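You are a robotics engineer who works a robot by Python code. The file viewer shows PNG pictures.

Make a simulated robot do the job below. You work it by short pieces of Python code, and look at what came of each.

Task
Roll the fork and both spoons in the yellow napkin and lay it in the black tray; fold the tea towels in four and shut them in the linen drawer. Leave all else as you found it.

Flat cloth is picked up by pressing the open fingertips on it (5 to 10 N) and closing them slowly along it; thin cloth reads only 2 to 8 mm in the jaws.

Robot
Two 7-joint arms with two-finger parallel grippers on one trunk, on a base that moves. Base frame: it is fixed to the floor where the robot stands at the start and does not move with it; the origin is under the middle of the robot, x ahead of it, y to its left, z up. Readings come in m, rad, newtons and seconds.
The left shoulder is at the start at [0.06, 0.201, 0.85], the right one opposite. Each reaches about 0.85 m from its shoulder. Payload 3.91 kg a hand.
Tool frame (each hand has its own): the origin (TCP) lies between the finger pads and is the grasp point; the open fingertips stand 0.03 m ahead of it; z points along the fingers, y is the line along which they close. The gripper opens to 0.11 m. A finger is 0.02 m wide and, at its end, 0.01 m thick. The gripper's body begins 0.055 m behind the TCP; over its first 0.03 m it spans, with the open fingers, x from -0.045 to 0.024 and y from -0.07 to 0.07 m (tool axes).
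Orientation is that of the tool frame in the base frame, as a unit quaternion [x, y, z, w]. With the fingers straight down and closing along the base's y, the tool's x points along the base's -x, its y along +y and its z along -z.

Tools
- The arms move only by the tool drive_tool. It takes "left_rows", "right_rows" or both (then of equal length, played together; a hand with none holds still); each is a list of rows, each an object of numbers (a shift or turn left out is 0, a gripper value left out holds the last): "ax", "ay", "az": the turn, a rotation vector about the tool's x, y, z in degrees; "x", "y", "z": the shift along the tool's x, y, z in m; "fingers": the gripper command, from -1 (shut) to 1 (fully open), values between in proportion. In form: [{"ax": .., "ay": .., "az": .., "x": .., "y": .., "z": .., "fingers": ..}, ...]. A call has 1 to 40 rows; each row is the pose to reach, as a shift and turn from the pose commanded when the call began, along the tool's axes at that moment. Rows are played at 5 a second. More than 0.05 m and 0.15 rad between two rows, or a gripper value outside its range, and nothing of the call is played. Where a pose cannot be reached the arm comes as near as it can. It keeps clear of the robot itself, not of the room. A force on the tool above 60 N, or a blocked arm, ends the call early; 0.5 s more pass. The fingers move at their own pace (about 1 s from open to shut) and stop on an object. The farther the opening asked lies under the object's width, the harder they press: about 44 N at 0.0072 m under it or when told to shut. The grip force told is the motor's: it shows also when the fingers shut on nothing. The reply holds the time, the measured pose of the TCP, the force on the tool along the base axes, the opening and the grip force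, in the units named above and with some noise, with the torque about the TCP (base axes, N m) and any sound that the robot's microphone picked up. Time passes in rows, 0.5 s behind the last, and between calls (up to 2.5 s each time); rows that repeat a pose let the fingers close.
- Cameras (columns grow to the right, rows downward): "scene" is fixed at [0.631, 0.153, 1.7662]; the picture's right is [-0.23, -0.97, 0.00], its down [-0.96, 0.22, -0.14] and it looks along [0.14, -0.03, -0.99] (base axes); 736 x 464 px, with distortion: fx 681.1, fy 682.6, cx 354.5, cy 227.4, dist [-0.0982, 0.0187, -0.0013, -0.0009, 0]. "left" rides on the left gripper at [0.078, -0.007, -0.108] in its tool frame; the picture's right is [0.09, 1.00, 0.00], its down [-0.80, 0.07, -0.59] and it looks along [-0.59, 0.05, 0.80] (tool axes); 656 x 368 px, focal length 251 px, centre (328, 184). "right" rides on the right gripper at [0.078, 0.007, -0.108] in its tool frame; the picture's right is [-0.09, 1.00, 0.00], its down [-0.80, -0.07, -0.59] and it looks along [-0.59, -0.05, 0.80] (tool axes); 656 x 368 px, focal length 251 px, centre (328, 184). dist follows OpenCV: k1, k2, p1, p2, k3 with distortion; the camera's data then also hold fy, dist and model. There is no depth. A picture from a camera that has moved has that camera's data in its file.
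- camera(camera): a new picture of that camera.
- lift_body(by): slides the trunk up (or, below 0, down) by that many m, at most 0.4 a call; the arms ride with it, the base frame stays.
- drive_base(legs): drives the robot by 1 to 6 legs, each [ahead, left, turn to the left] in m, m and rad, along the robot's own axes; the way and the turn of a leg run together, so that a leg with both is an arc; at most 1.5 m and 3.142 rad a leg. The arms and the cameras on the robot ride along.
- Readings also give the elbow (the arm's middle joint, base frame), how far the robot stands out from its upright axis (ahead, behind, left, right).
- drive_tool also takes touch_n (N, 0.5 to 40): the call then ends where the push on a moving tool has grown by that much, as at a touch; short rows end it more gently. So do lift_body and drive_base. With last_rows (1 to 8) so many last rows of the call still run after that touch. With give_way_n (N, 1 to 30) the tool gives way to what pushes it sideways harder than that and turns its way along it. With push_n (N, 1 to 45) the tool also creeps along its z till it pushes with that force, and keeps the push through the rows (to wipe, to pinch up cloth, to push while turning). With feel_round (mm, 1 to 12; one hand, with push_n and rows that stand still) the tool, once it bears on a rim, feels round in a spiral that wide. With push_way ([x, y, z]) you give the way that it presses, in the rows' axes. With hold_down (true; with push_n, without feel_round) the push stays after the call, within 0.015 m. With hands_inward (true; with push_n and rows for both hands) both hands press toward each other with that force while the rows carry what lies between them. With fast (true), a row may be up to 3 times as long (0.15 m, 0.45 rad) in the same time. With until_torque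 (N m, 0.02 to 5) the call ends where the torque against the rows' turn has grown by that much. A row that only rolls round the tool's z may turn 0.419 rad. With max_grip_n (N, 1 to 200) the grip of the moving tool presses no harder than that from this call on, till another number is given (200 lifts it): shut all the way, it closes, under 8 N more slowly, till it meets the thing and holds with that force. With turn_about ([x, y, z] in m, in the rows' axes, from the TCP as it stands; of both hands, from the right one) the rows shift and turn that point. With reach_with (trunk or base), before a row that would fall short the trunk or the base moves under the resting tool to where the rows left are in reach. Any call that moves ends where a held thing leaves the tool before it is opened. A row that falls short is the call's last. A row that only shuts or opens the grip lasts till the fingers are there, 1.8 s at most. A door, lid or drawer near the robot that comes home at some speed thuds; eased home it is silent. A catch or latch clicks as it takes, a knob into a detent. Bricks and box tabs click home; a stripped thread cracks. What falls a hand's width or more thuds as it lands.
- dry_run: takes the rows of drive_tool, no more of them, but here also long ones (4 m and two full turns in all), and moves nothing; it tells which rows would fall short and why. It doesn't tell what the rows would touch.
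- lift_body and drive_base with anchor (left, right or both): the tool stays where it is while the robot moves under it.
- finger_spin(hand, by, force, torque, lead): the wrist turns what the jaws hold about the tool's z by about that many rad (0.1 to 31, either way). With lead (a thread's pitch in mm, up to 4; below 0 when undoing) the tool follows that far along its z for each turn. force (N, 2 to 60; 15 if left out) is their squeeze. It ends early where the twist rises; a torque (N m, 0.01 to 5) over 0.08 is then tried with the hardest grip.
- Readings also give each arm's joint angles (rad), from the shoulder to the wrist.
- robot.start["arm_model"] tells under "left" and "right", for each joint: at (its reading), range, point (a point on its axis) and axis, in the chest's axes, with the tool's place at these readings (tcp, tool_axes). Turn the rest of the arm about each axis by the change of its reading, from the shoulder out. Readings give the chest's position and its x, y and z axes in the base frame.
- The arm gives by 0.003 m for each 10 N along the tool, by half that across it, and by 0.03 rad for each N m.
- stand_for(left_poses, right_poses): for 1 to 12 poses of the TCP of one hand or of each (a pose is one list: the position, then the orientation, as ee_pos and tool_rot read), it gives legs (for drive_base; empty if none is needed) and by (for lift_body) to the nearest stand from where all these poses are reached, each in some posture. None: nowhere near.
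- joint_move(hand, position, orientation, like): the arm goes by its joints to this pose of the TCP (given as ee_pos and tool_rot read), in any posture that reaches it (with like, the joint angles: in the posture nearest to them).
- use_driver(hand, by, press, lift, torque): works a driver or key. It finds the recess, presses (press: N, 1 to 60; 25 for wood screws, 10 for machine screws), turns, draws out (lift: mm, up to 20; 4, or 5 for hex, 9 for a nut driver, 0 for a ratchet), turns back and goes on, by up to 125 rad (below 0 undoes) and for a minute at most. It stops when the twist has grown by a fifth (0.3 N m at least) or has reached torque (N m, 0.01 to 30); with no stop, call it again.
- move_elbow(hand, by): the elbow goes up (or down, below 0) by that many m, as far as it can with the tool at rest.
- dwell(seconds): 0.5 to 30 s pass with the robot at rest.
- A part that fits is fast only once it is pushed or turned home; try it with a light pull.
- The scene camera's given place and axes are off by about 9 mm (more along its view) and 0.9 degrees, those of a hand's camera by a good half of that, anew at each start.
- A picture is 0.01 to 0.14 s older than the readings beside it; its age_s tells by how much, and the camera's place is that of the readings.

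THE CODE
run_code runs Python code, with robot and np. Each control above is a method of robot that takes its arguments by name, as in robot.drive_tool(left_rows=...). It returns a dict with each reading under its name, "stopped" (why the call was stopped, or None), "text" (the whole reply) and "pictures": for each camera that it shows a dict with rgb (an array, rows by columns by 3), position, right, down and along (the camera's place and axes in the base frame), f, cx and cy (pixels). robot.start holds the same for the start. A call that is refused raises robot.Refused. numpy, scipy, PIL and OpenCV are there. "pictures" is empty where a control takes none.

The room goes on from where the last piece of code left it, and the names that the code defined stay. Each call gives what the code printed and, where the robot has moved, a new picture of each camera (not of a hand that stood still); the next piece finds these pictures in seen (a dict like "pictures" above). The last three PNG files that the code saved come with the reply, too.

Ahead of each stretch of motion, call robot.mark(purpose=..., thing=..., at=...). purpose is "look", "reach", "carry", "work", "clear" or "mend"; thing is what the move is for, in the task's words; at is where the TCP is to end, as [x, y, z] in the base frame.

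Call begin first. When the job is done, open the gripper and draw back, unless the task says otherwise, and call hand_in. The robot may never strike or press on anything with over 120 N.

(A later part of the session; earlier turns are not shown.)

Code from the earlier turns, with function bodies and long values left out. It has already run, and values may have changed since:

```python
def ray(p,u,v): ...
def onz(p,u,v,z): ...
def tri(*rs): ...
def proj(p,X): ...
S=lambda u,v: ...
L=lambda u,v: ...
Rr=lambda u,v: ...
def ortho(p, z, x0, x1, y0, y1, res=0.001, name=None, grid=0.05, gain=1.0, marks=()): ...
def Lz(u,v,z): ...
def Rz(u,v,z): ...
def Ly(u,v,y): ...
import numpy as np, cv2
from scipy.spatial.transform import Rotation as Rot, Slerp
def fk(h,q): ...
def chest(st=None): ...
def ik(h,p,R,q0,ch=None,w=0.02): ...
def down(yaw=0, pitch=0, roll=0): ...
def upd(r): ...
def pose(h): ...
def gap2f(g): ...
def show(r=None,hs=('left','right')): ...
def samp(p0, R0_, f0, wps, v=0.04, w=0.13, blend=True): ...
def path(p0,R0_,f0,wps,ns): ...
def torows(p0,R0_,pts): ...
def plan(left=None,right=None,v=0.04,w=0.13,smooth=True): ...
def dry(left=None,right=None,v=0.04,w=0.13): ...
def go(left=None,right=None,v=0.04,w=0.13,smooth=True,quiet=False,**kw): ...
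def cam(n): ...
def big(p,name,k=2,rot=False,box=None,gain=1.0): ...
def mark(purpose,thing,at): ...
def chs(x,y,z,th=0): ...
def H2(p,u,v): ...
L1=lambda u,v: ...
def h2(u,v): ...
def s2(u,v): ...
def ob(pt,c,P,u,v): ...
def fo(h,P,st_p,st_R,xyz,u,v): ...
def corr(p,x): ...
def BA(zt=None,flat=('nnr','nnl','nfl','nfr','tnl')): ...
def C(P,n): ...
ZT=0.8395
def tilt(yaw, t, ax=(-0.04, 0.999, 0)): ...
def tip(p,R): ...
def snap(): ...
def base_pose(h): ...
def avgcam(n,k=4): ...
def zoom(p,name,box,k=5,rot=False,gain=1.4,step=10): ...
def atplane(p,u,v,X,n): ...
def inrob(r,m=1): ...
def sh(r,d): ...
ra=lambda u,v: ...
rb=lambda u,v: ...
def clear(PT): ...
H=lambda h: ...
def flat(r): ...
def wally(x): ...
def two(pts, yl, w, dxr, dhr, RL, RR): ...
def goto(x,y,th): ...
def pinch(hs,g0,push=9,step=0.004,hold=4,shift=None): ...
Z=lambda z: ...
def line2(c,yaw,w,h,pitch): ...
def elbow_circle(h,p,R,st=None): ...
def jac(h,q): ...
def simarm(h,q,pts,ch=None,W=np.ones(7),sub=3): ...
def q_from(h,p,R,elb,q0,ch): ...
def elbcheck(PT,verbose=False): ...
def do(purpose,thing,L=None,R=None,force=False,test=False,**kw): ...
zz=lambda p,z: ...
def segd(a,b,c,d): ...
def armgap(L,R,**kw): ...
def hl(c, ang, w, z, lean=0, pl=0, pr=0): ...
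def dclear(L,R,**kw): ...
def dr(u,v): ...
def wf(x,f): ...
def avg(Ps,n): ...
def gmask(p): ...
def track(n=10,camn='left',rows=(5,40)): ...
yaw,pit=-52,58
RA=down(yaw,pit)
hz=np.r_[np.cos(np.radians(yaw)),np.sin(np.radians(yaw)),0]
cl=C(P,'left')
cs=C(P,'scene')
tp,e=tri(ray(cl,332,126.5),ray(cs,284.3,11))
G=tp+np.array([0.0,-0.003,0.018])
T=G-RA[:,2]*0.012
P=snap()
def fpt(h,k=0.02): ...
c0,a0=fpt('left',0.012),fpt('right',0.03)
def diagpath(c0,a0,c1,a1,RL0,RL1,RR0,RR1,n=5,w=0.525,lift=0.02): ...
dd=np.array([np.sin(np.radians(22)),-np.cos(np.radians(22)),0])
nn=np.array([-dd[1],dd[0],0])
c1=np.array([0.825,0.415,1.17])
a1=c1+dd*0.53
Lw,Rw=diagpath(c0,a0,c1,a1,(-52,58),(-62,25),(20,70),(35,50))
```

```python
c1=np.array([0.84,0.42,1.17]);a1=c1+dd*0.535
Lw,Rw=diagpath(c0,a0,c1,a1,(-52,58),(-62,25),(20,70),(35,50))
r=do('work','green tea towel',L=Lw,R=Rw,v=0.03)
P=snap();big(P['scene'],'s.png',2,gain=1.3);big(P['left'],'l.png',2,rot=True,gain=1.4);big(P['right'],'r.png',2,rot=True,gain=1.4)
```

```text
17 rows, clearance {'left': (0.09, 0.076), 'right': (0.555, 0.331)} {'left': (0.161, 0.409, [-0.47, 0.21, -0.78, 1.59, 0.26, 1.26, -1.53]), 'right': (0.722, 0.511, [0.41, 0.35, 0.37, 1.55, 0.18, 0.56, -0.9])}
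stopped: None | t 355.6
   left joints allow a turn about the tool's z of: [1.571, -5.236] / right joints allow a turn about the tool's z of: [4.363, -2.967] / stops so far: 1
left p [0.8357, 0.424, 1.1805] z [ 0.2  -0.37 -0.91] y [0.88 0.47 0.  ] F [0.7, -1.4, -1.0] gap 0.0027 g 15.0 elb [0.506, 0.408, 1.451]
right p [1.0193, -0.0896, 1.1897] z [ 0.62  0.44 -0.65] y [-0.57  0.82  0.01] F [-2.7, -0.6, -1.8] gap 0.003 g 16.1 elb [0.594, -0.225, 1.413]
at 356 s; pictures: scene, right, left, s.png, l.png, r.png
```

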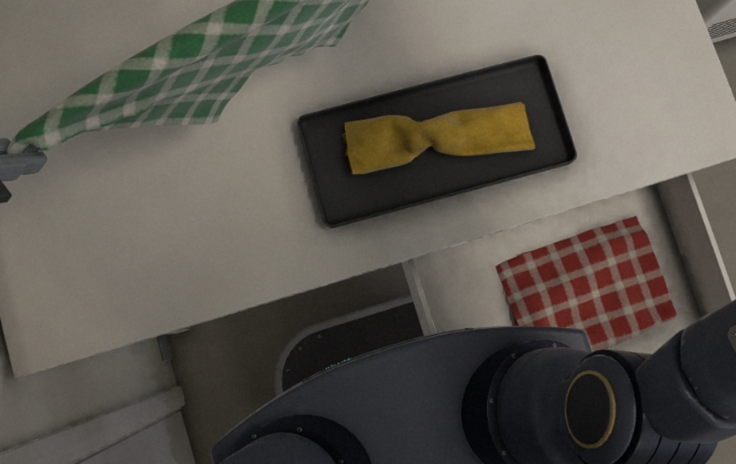

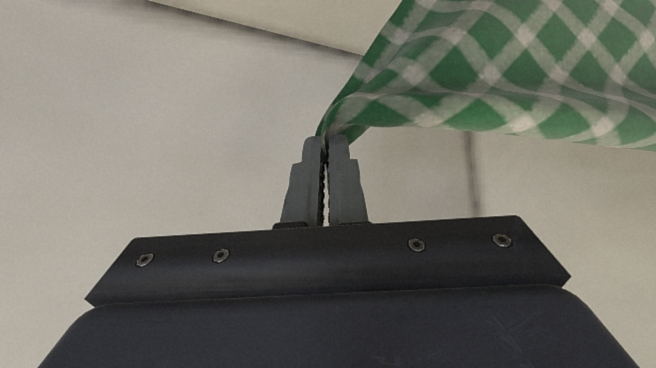

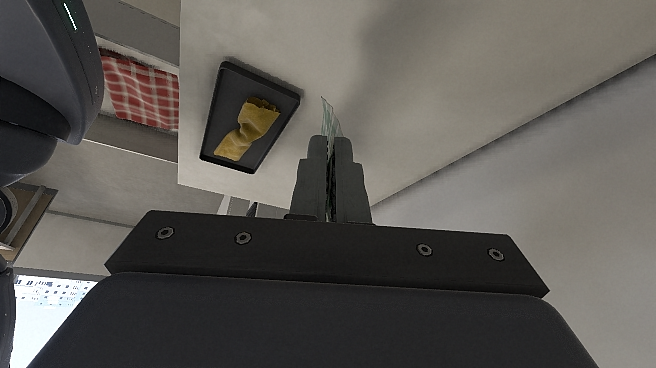

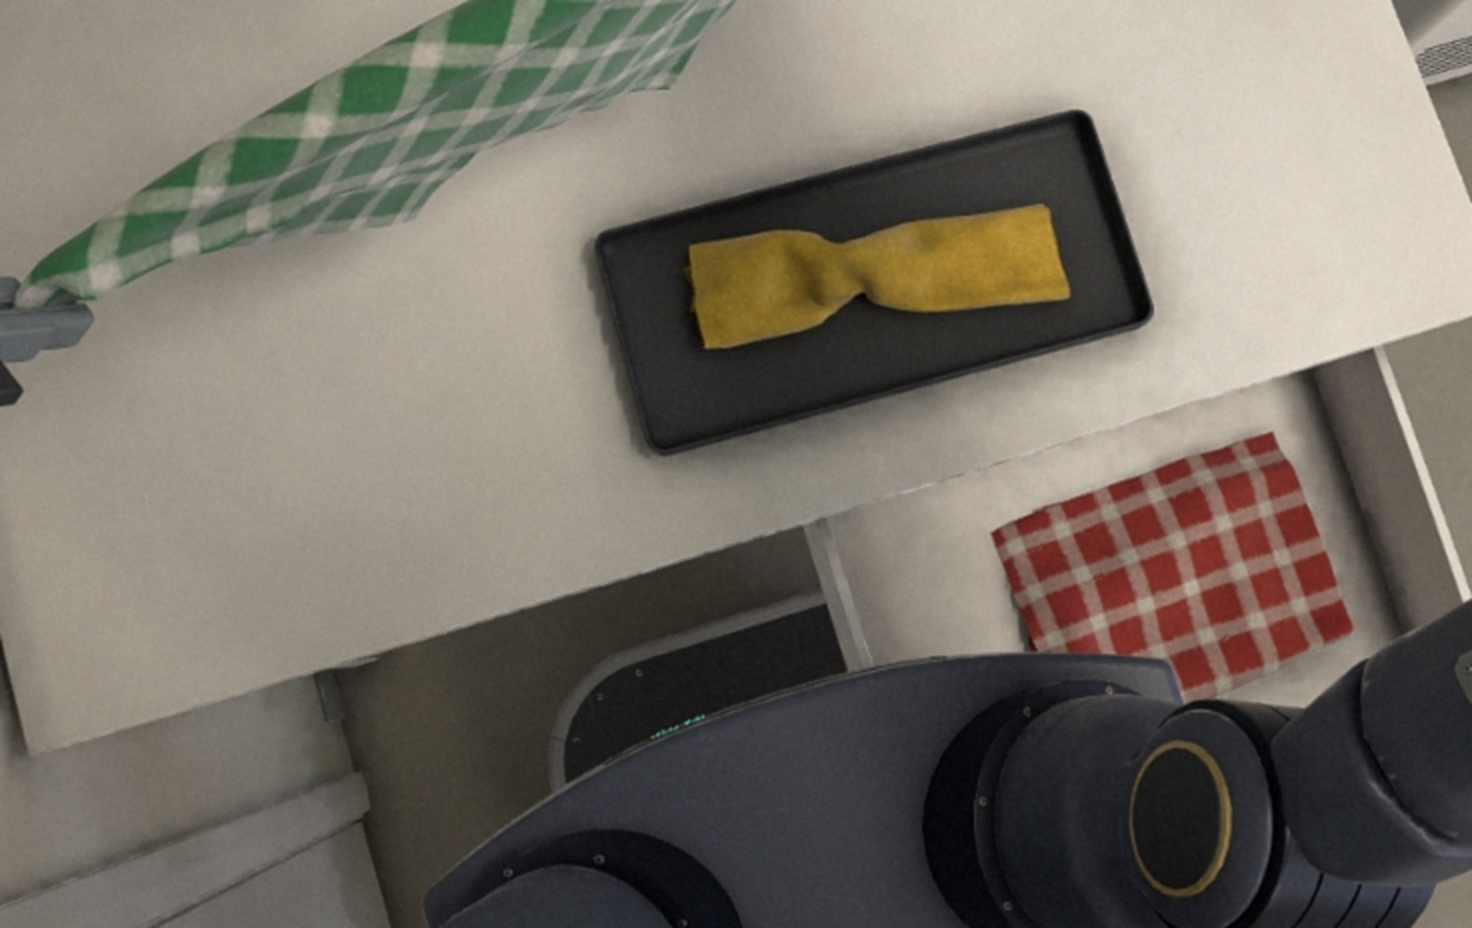

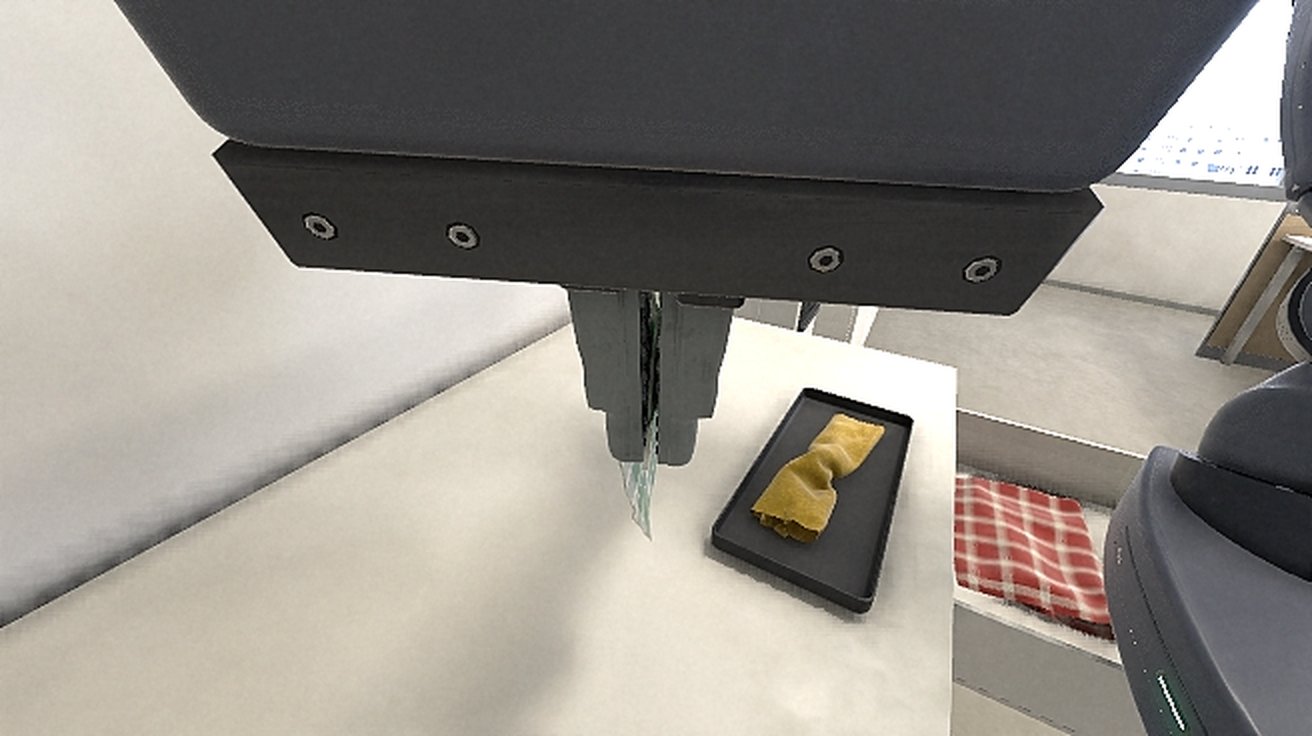

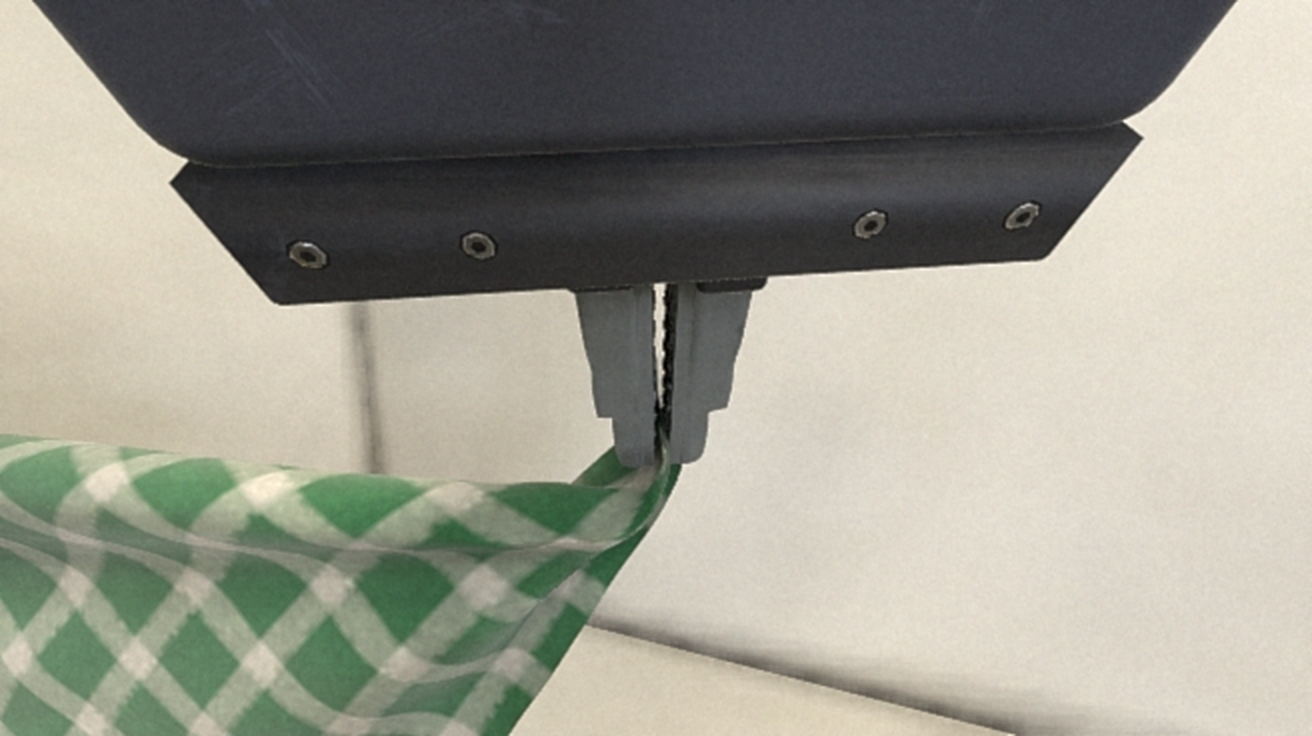

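```python
P=snap();cl=C(P,'left');cs=C(P,'scene')
zoom(cs,'s.png',(170,20,370,140),5,gain=1.5);zoom(cl,'l.png',(290,70,380,150),8,gain=1.2)
c0,a0=fpt('left',0.012),fpt('right',0.03)
def laydiag(steps,RLs,RRs):
    Lw=[];Rw=[]
    for (s,h),rl,rr in zip(steps,RLs,RRs):
        RL=down(*rl);RR=down(*rr);c=c0+nn*s;a=a0+nn*s;c[2]=ZT+h+0.012;a[2]=ZT+h
        Lw.append((c-RL[:,2]*0.012,RL,-1));Rw.append((a-RR[:,2]*0.03,RR,-1))
    return Lw,Rw
steps=[(0.015,0.275),(0.06,0.225),(0.14,0.135),(0.225,0.05)]
Lw,Rw=laydiag(steps,[(-62,25),(-60,24),(-58,22),(-55,20)],[(35,50),(32,52),(26,56),(18,60)])
print(Lw[-1][0],Rw[-1][0])
do('work','green tea towel',L=Lw,R=Rw,test=True,v=0.03)
```

```text
[1.0444 0.5072 0.9128] [ 1.2219 -0.0001  0.9045]
left
[[ 0.53  0.4   1.45 -0.44  0.25 -0.79  1.62  0.3   1.2  -1.59]
 [ 0.56  0.4   1.44 -0.34  0.37 -0.77  1.61  0.4   1.14 -1.69]
 [ 0.6   0.39  1.42 -0.25  0.5  -0.74  1.54  0.48  1.1  -1.74]
 [ 0.64  0.4   1.4  -0.17  0.63 -0.7   1.45  0.54  1.08 -1.77]
 [ 0.68  0.4   1.37 -0.09  0.76 -0.67  1.33  0.59  1.07 -1.78]
 [ 0.71  0.41  1.33 -0.02  0.89 -0.65  1.19  0.63  1.07 -1.77]
 [ 0.74  0.41  1.29  0.05  1.03 -0.63  1.01  0.65  1.09 -1.72]
 [ 0.76  0.42  1.23  0.13  1.19 -0.63  0.77  0.66  1.14 -1.64]]
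right
[[ 0.61 -0.23  1.4   0.42  0.39  0.37  1.58  0.2   0.5  -0.94]
 [ 0.64 -0.24  1.38  0.42  0.51  0.37  1.58  0.2   0.37 -0.99]
 [ 0.68 -0.23  1.36  0.39  0.63  0.36  1.54  0.2   0.26 -0.99]
 [ 0.71 -0.23  1.33  0.37  0.76  0.36  1.47  0.2   0.16 -0.99]
 [ 0.74 -0.22  1.3   0.35  0.9   0.36  1.38  0.19  0.07 -1.  ]
 [ 0.77 -0.21  1.26  0.32  1.04  0.35  1.26  0.19 -0.01 -1.  ]
 [ 0.79 -0.18  1.22  0.27  1.19  0.34  1.11  0.2  -0.06 -0.99]
 [ 0.81 -0.15  1.17  0.22  1.35  0.31  0.9   0.22 -0.07 -0.98]]
NOT RUN 15 rows: every row is in reach {'left': (0.032, 0.113), 'right': (0.612, 0.023)} {'left': (0.161, 0.334, [0.13, 1.19, -0.63, 0.77, 0.66, 1.14, -1.64]), 'right': (0.741, 0.274, [0.22, 1.35, 0.31, 0.9, 0.22, -0.07, -0.98])}
at 358 s; pictures: scene, s.png, l.png
```

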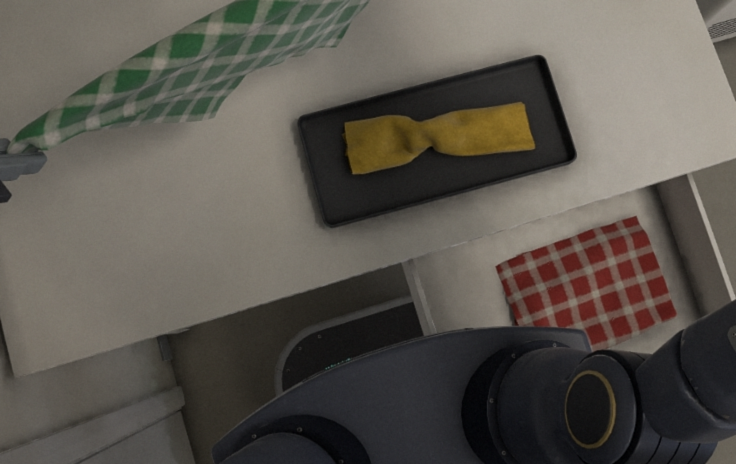

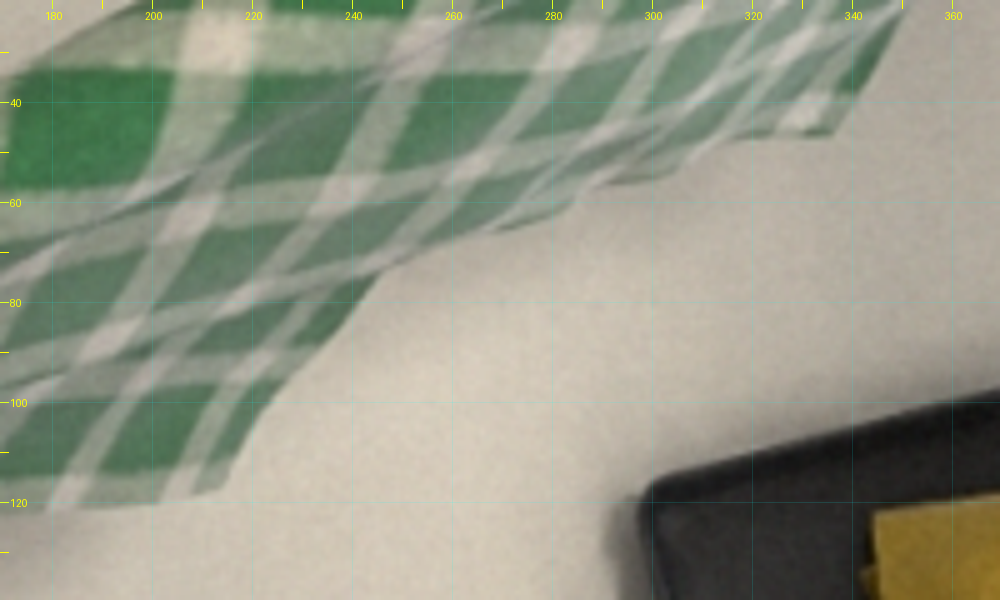

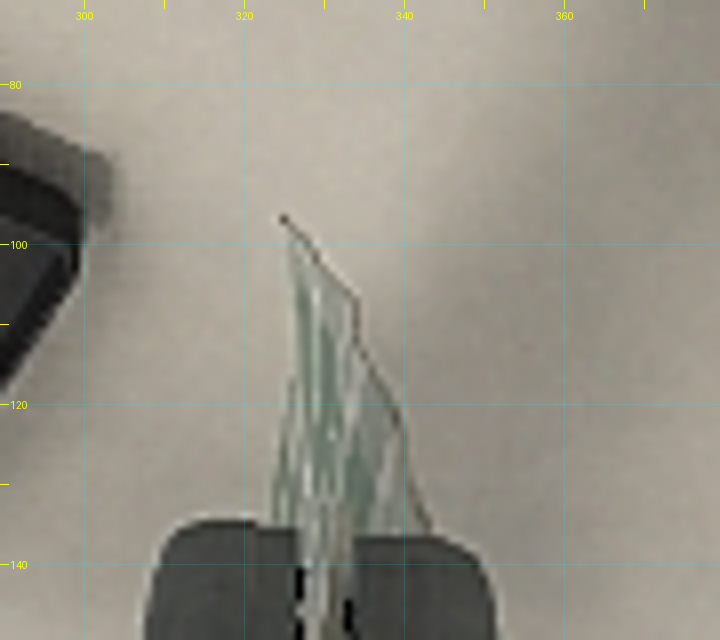

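```python
Dp,e=tri(ray(cl,325,96.5),ray(cs,214.5,117.5));print(Dp,e,onz(cs,336,46.5,Dp[2]))
hD=Dp[2]-ZT;h0=a0[2]-ZT;print('tip clears by',hD,'touch at h',h0-hD)
ht=h0-hD
if 0.24<ht<0.32:
    steps=[(0.012,ht),(0.06,ht-0.05),(0.14,ht-0.135),(0.225,ht-0.222)]
    Lw,Rw=laydiag(steps,[(-62,25),(-60,23),(-56,20),(-52,16)],[(35,50),(32,52),(26,55),(18,57)])
    r=do('work','green tea towel',L=Lw,R=Rw,v=0.03)
    P=snap();big(P['scene'],'s.png',2,gain=1.3);big(P['left'],'l.png',2,rot=True,gain=1.4);big(P['right'],'r.png',2,rot=True,gain=1.4)
```

```text
[0.9137 0.27   0.9328] [0.001157439055662778, 0.0011574390556628772] [0.9683 0.0994 0.9328]
tip clears by 0.09331890930211573 touch at h 0.23751868575563084
at 358 s; pictures: none, as the robot has not moved
```

```python
steps=[(-0.012,ht+0.02),(0.0,ht-0.01),(0.05,ht-0.055),(0.125,ht-0.125),(0.20,ht-0.19)]
Lw,Rw=laydiag(steps,[(-62,24),(-62,24),(-60,23),(-56,20),(-52,16)],[(35,50),(35,50),(32,52),(26,54),(18,55)])
r=do('work','green tea towel',L=Lw,R=Rw,v=0.03)
P=snap();big(P['scene'],'s.png',2,gain=1.3);big(P['left'],'l.png',2,rot=True,gain=1.4);big(P['right'],'r.png',2,rot=True,gain=1.4)
```

```text
16 rows, clearance {'left': (0.048, 0.114), 'right': (0.619, 0.035)} {'left': (0.162, 0.362, [0.04, 1.13, -0.67, 0.95, 0.63, 1.04, -1.61]), 'right': (0.734, 0.306, [0.17, 1.26, 0.17, 1.01, 0.39, -0.04, -1.02])}
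stopped: None | t 361.7
   left joints allow a turn about the tool's z of: [1.92, -4.712] / right joints allow a turn about the tool's z of: [6.109, -5.061] / stops so far: 1
left p [1.0204, 0.4969, 0.9101] z [ 0.17 -0.22 -0.96] y [ 0.79  0.62 -0.  ] F [0.0, -1.3, -0.7] gap 0.0027 g 15.2 elb [0.751, 0.403, 1.265]
right p [1.2006, -0.0101, 0.9046] z [ 0.78  0.25 -0.57] y [-0.31  0.95 -0.01] F [-2.3, -1.1, -1.3] gap 0.003 g 15.4 elb [0.802, -0.149, 1.209]
at 362 s; pictures: scene, right, left, s.png, l.png, r.png
```

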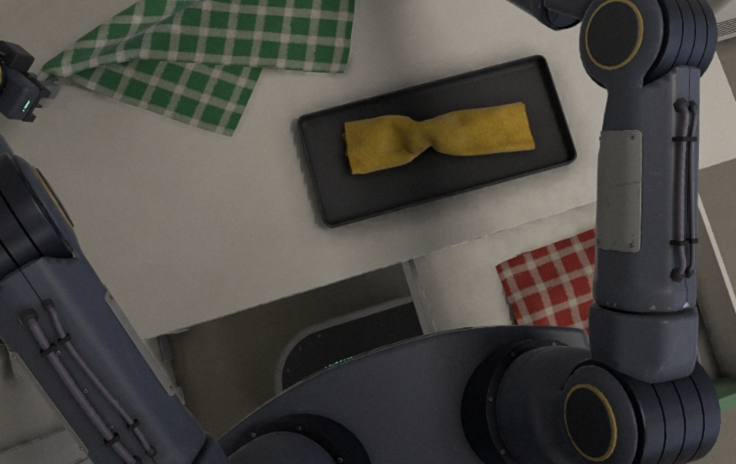

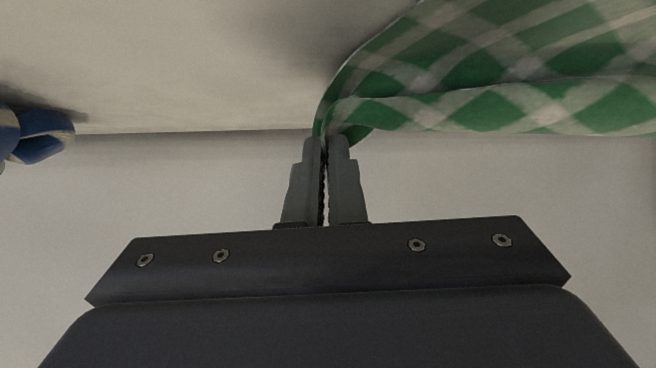

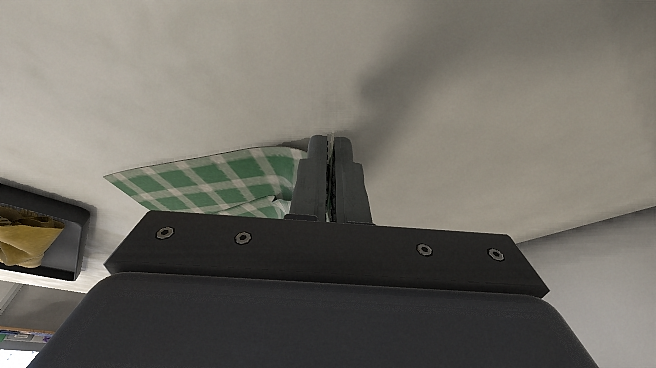

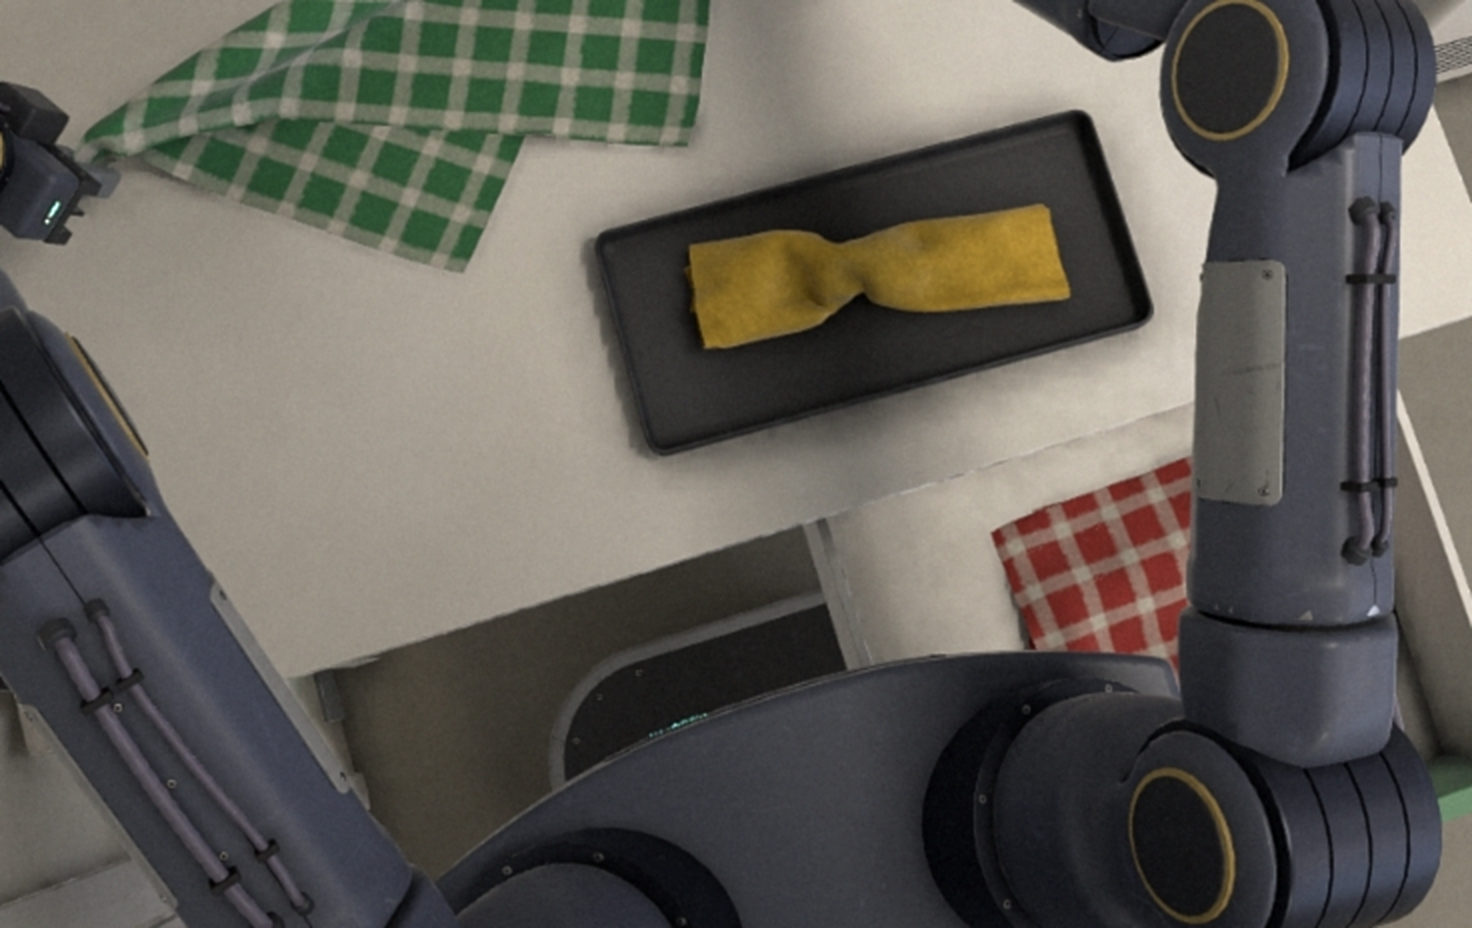

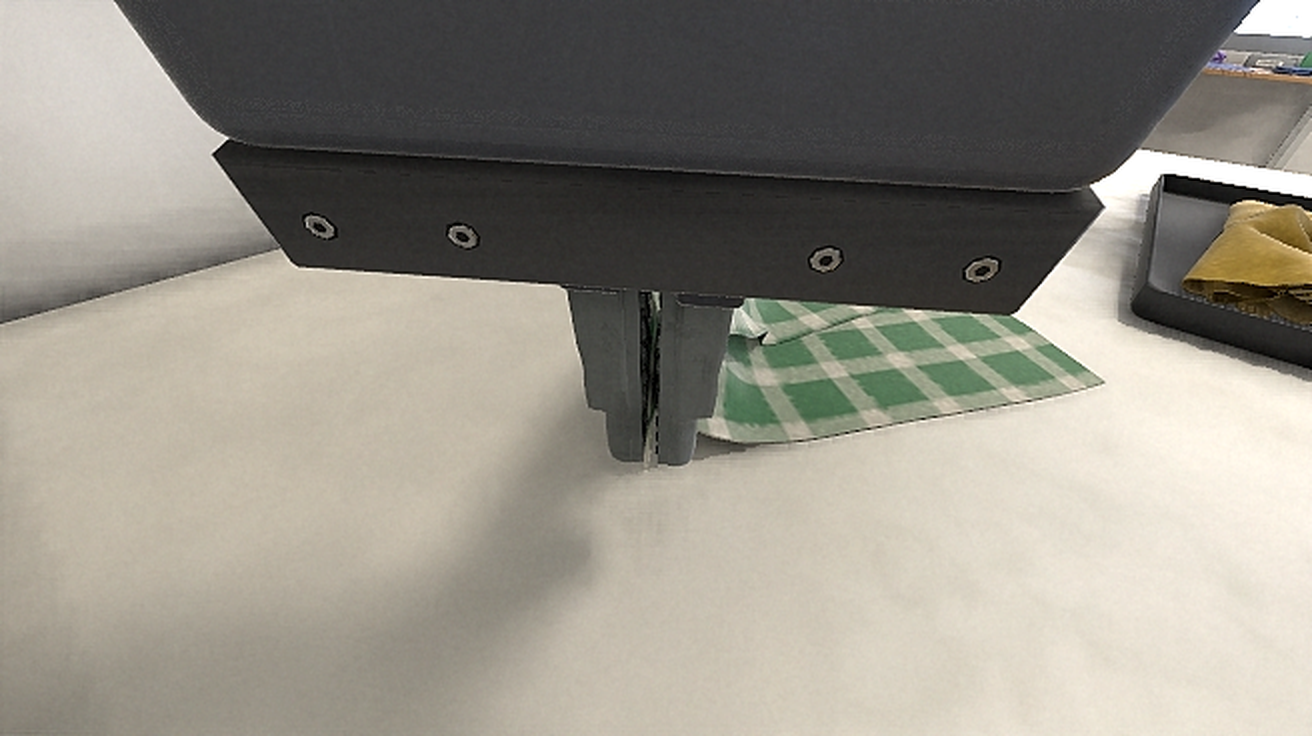

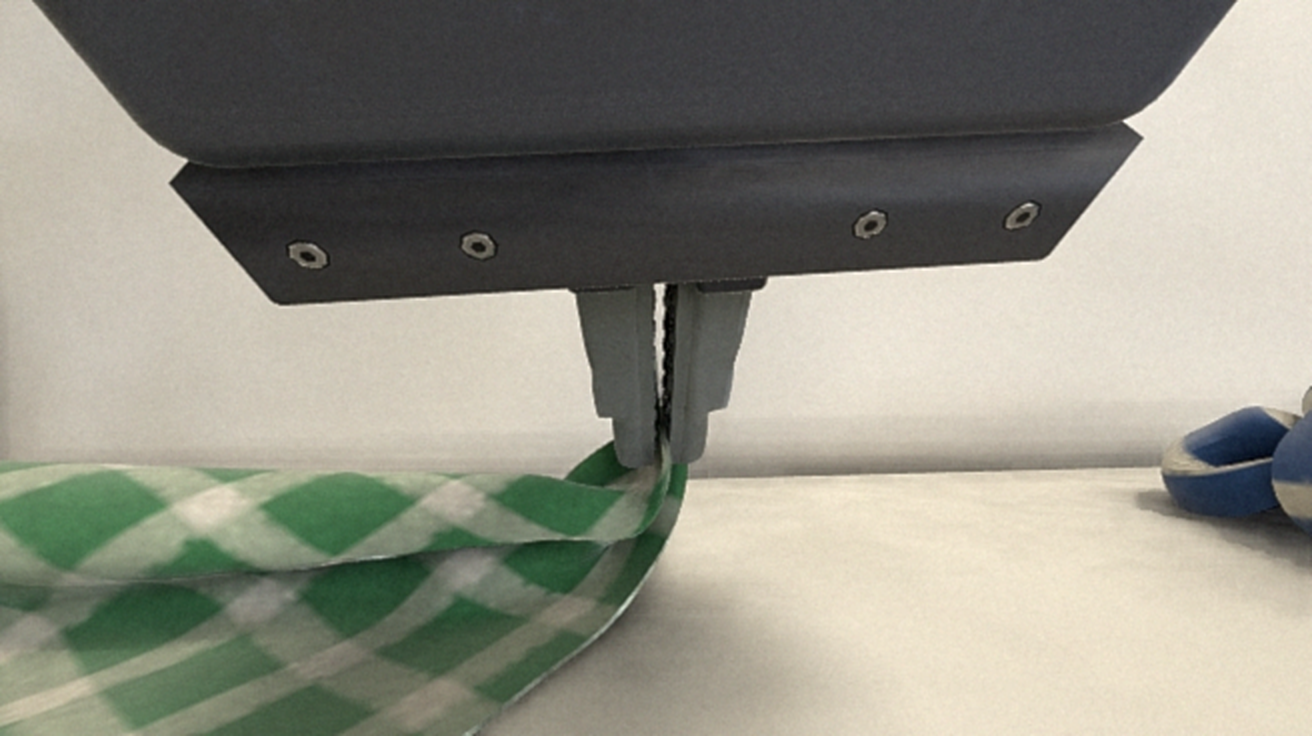

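```python
P=snap();cs=C(P,'scene');cl=C(P,'left')
zoom(cs,'s.png',(130,50,280,150),7,gain=1.5)
zt=ZT+0.003
Dp=onz(cs,232.3,136,zt);print(Dp,onz(cl,103.5,176,zt))
e1=onz(cs,150,111,zt)-Dp;e1/=np.linalg.norm(e1);e2=onz(cs,261.5,69,zt)-Dp;e2/=np.linalg.norm(e2)
print(e1,e2,np.degrees(np.arctan2(e1[1],e1[0])),np.degrees(np.arctan2(e2[1],e2[0])))
G=Dp+e1*0.017+e2*0.037;yawD=np.degrees(np.arctan2(e2[1],e2[0]))+90;RD=down(yawD)
p,R=pose('right');g=gap2f(0.05)
Rw=[(p,R,gap2f(0.03),2),(p-R[:,2]*0.04+Z(0.03),down(20,50),g),([1.03,0.15,0.965],down(42,20),g),([G[0],G[1],H(0.04)],RD,g),([G[0],G[1],H(0.005)],RD,g)]
do('reach','green tea towel',R=Rw,test=True)
pl,Rl=pose('left');print(armgap([(pl,Rl,-1)],Rw))
ortho(cs,zt,0.85,1.05,0.15,0.40,0.0003,'o.png',gain=1.5,marks=[Dp,G,G+e2*0.03,G-e2*0.03])
```

```text
[0.9112 0.2635 0.8425] [0.9157 0.2746 0.8425]
[0.5092 0.8606 0.    ] [ 0.8196 -0.5729  0.    ] 59.389380576571 -34.95530642694654
right
[[ 0.8  -0.15  1.21  0.17  1.26  0.17  1.01  0.35 -0.04 -0.98]
 [ 0.79 -0.14  1.24  0.13  1.15  0.08  1.11  0.4   0.01 -0.95]
 [ 0.77 -0.11  1.3  -0.05  1.03 -0.14  1.23  0.43  0.16 -0.86]
 [ 0.76 -0.05  1.32 -0.29  1.02 -0.33  1.28  0.4   0.35 -0.73]
 [ 0.74  0.    1.33 -0.47  1.05 -0.44  1.27  0.34  0.56 -0.62]
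 [ 0.73  0.05  1.32 -0.6   1.14 -0.48  1.2   0.27  0.75 -0.54]
 [ 0.72  0.1   1.29 -0.7   1.28 -0.49  1.06  0.23  0.94 -0.46]
 [ 0.72  0.12  1.25 -0.71  1.43 -0.47  0.94  0.21  1.   -0.43]]
NOT RUN 15 rows: every row is in reach {'right': (0.32, 0.035)} {'right': (0.457, 0.308, [-0.71, 1.43, -0.47, 0.94, 0.21, 1.0, -0.43])}
[0.551 0.551 0.542 0.529 0.502 0.47  0.44  0.411 0.383 0.356 0.324 0.294
 0.266 0.247 0.248]
at 362 s; pictures: scene, s.png, o.png
```

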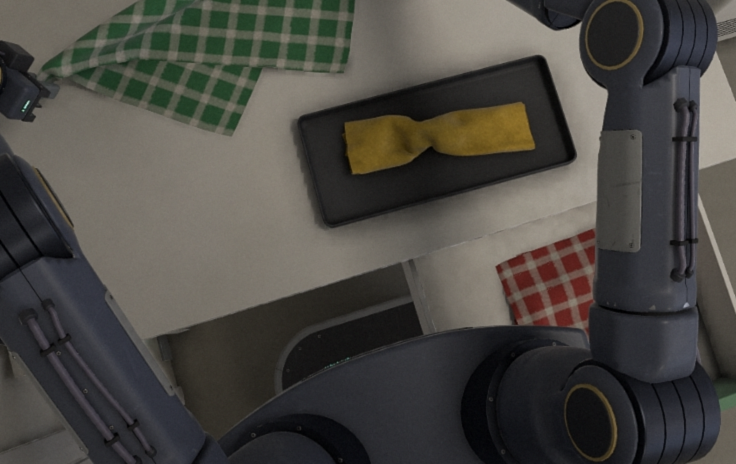

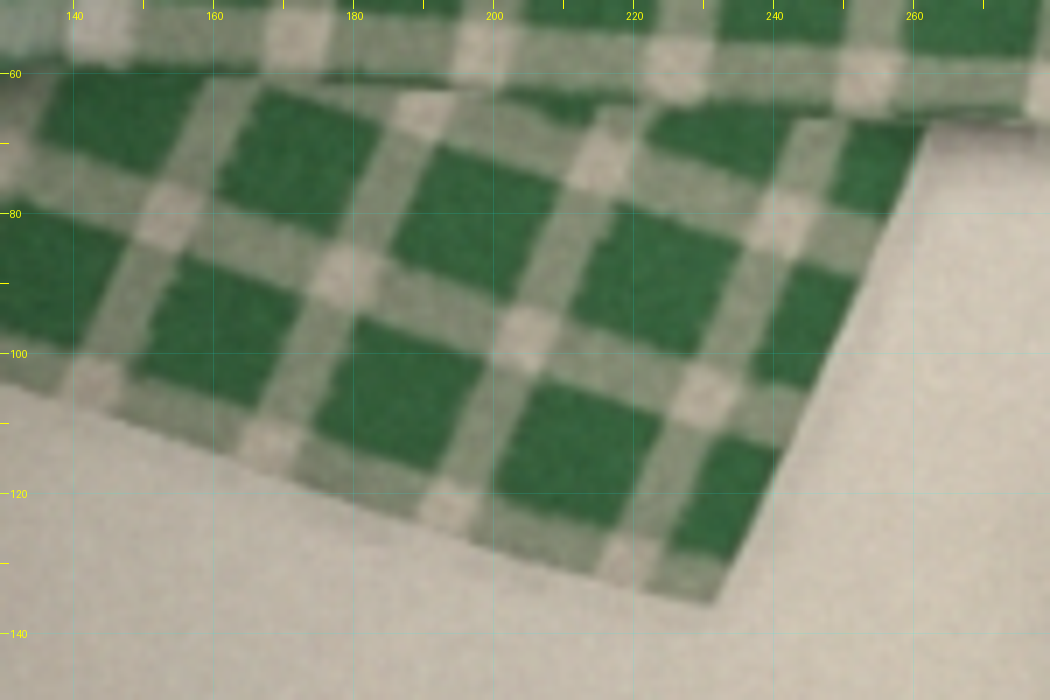

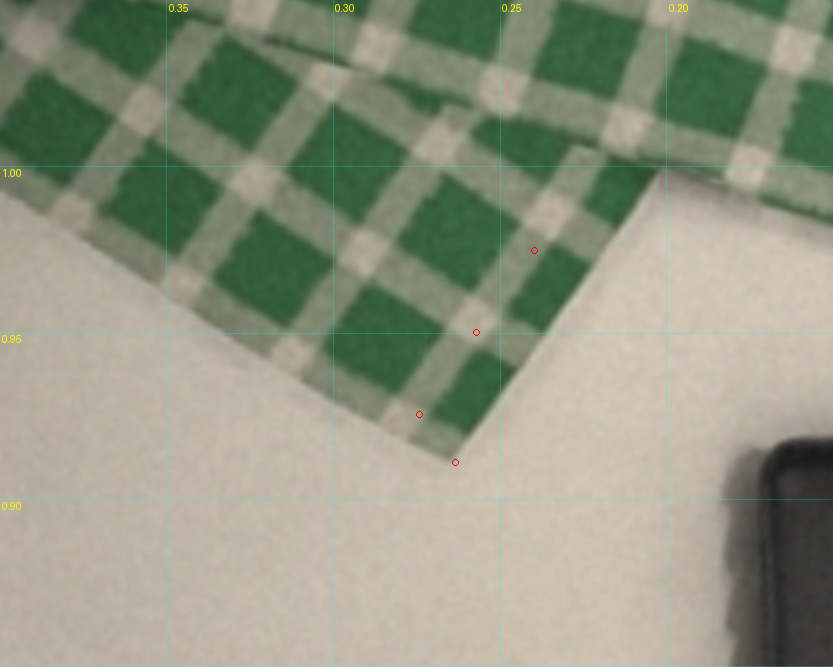

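```python
r=do('reach','green tea towel',R=Rw[:-1])
P=snap();cr=C(P,'right')
ortho(cr,zt,0.85,1.05,0.15,0.40,0.0003,'o.png',gain=1.5,marks=[Dp,G,G+e2*0.03,G-e2*0.03])
```

```text
14 rows, clearance {'right': (0.32, 0.035)} {'right': (0.461, 0.308, [-0.73, 1.37, -0.48, 0.95, 0.21, 1.06, -0.43])}
stopped: None | t 366.7
   right joints allow a turn about the tool's z of: [3.665, -2.967] / stops so far: 1
right p [0.9512, 0.2577, 0.9093] z [ 0.01 -0.   -1.  ] y [-0.82  0.58 -0.01] F [0.1, 0.0, -0.3] gap 0.05 g 0.0 elb [0.713, 0.118, 1.27]
at 367 s; pictures: scene, right, o.png
```

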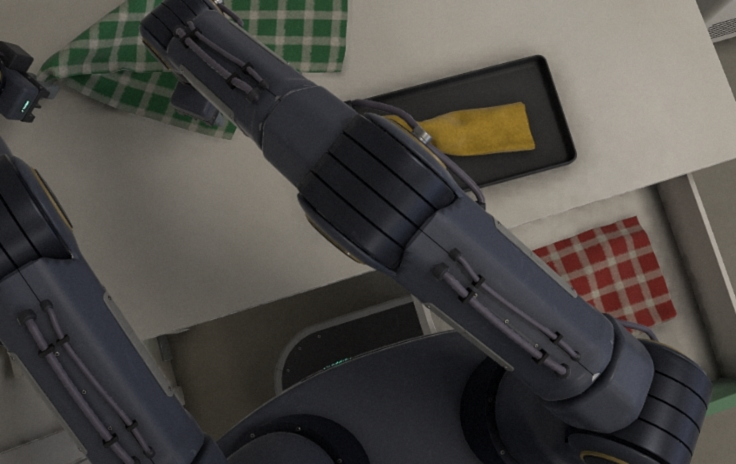

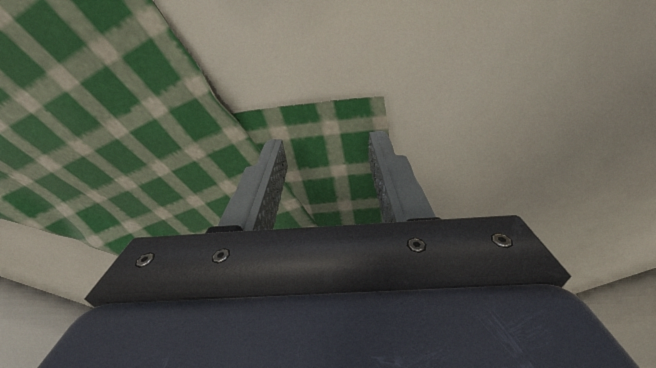

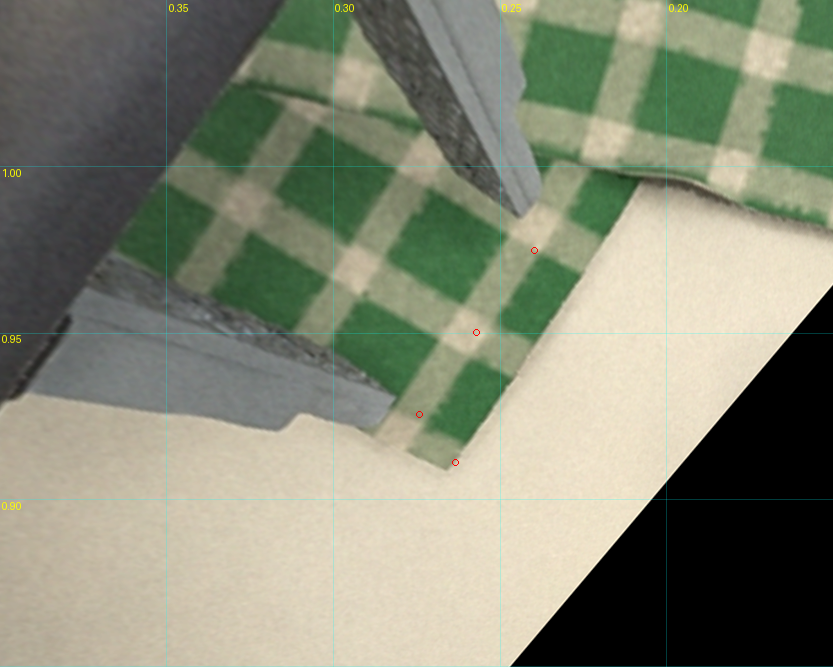

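```python
G2=G+np.array([-0.002,0.002,0])
r=do('reach','green tea towel',R=[([G2[0],G2[1],H(0.004)],RD,g)],v=0.02)
mark('work','green tea towel',[G2[0],G2[1],H(0.002)])
pinch(['right'],0.05)
P=snap();big(P['right'],'r.png',2,rot=True,gain=1.4)
```

```text
2 rows, clearance {'right': (0.318, 0.087)} {'right': (0.456, 0.348, [-0.71, 1.43, -0.46, 0.95, 0.2, 1.0, -0.42])}
stopped: None | t 367.5
   right joints allow a turn about the tool's z of: [3.665, -2.967] / stops so far: 1
right p [0.9492, 0.2589, 0.8733] z [-0. -0. -1.] y [-0.82  0.57  0.  ] F [0.2, -0.1, -0.2] gap 0.05 g 0.0 elb [0.722, 0.123, 1.249]
stopped: None | t 378.3
   right joints allow a turn about the tool's z of: [3.665, -2.967] / stops so far: 1
right p [0.9488, 0.2599, 0.8715] z [ 0.    0.01 -1.  ] y [-0.82  0.57  0.  ] F [0.0, 1.3, 9.0] gap 0.003 g 8.6 elb [0.722, 0.122, 1.248]
at 378 s; pictures: scene, right, r.png
```

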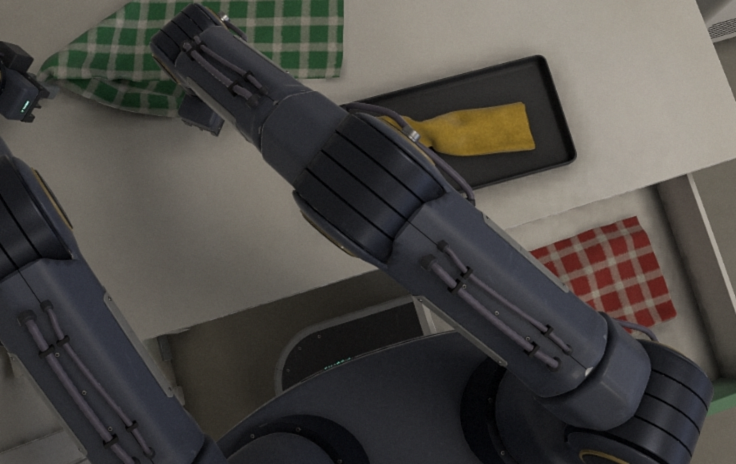

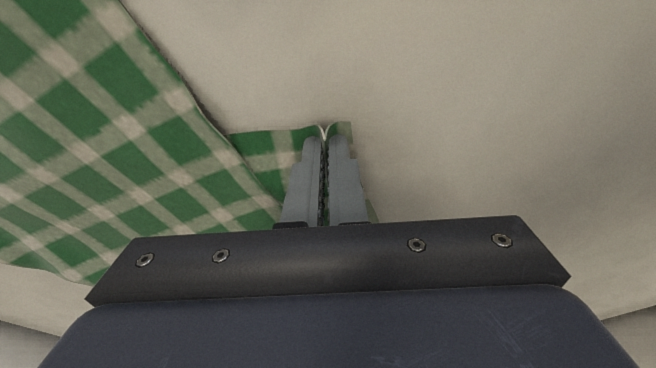

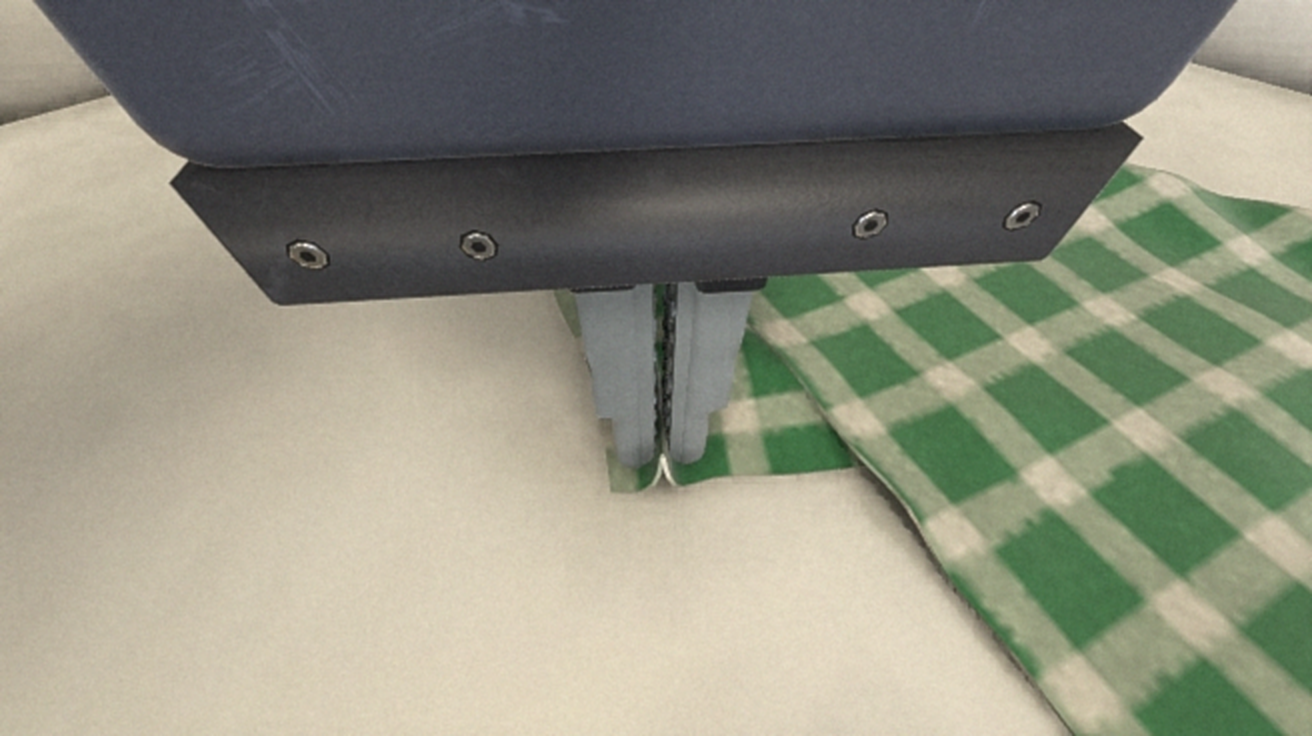

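```python
def lean(yaw,t,az):
    # fingers tipped by t degrees toward azimuth az
    ax=np.array([np.sin(np.radians(az)),-np.cos(np.radians(az)),0]);return Rot.from_rotvec(np.radians(t)*ax).as_matrix()@down(yaw)
print(lean(0,30,0)[:,2])
def pair(m,ang,w,h,ol,orr,hl_=0.0):
    d=np.array([np.cos(np.radians(ang)),np.sin(np.radians(ang)),0]);m=np.r_[m,ZT+h];RL=lean(*ol);RR=lean(*orr)
    return (m-d*w/2+Z(hl_)-RL[:,2]*0.015,RL,-1),(m+d*w/2-RR[:,2]*0.025,RR,-1)
def unz(ps): return [p[0] for p in ps],[p[1] for p in ps]
up=[pair((1.0,0.378),-104,0.255,0.10,(-58,16,-30),(62,8,30)),
    pair((1.07,0.39),-95,0.265,0.28,(-70,35,0),(78,40,30)),
    pair((1.15,0.395),-86.3,0.27,0.50,(-80,62,5),(92,68,28))]
Lw,Rw=unz(up)
do('carry','green tea towel',L=Lw,R=Rw,test=True,v=0.035);print(armgap(Lw,Rw))
```

```text
[ 0.5    0.    -0.866]
left
[[ 0.75  0.4   1.27  0.02  1.09 -0.67  0.99  0.61  1.01 -1.64]
 [ 0.74  0.39  1.3  -0.03  1.03 -0.69  1.03  0.57  0.97 -1.69]
 [ 0.72  0.39  1.33 -0.08  0.92 -0.71  1.06  0.55  0.91 -1.75]
 [ 0.7   0.39  1.35 -0.13  0.84 -0.72  1.06  0.53  0.86 -1.8 ]
 [ 0.68  0.39  1.37 -0.16  0.77 -0.72  1.03  0.52  0.82 -1.86]
 [ 0.67  0.38  1.38 -0.19  0.72 -0.72  0.97  0.51  0.78 -1.89]
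 [ 0.66  0.38  1.39 -0.2   0.7  -0.72  0.88  0.51  0.76 -1.92]
 [ 0.66  0.39  1.39 -0.18  0.7  -0.7   0.75  0.52  0.75 -1.95]]
right
[[ 0.72  0.12  1.27 -0.72  1.36 -0.45  0.99  0.18  0.97 -0.47]
 [ 0.7   0.1   1.31 -0.74  1.23 -0.46  1.05  0.14  0.95 -0.55]
 [ 0.69  0.08  1.34 -0.78  1.1  -0.47  1.12  0.1   0.82 -0.64]
 [ 0.68  0.06  1.37 -0.78  1.   -0.47  1.15  0.07  0.7  -0.74]
 [ 0.67  0.04  1.38 -0.76  0.92 -0.44  1.14  0.04  0.59 -0.85]
 [ 0.67  0.03  1.39 -0.75  0.9  -0.44  1.05  0.01  0.56 -0.91]
 [ 0.67  0.02  1.39 -0.72  0.89 -0.42  0.92 -0.01  0.55 -0.99]
 [ 0.69  0.02  1.38 -0.67  0.92 -0.38  0.73 -0.02  0.55 -1.09]]
NOT RUN 16 rows: every row is in reach {'left': (0.034, 0.126), 'right': (0.322, 0.111)} {'left': (0.182, 0.374, [-0.16, 0.71, -0.69, 0.65, 0.53, 0.75, -1.96]), 'right': (0.464, 0.37, [-0.64, 0.95, -0.35, 0.61, -0.01, 0.57, -1.15])}
[0.248 0.246 0.246 0.251 0.259 0.269 0.281 0.291 0.292 0.293 0.294 0.296
 0.298 0.301]
at 378 s; pictures: scene
```

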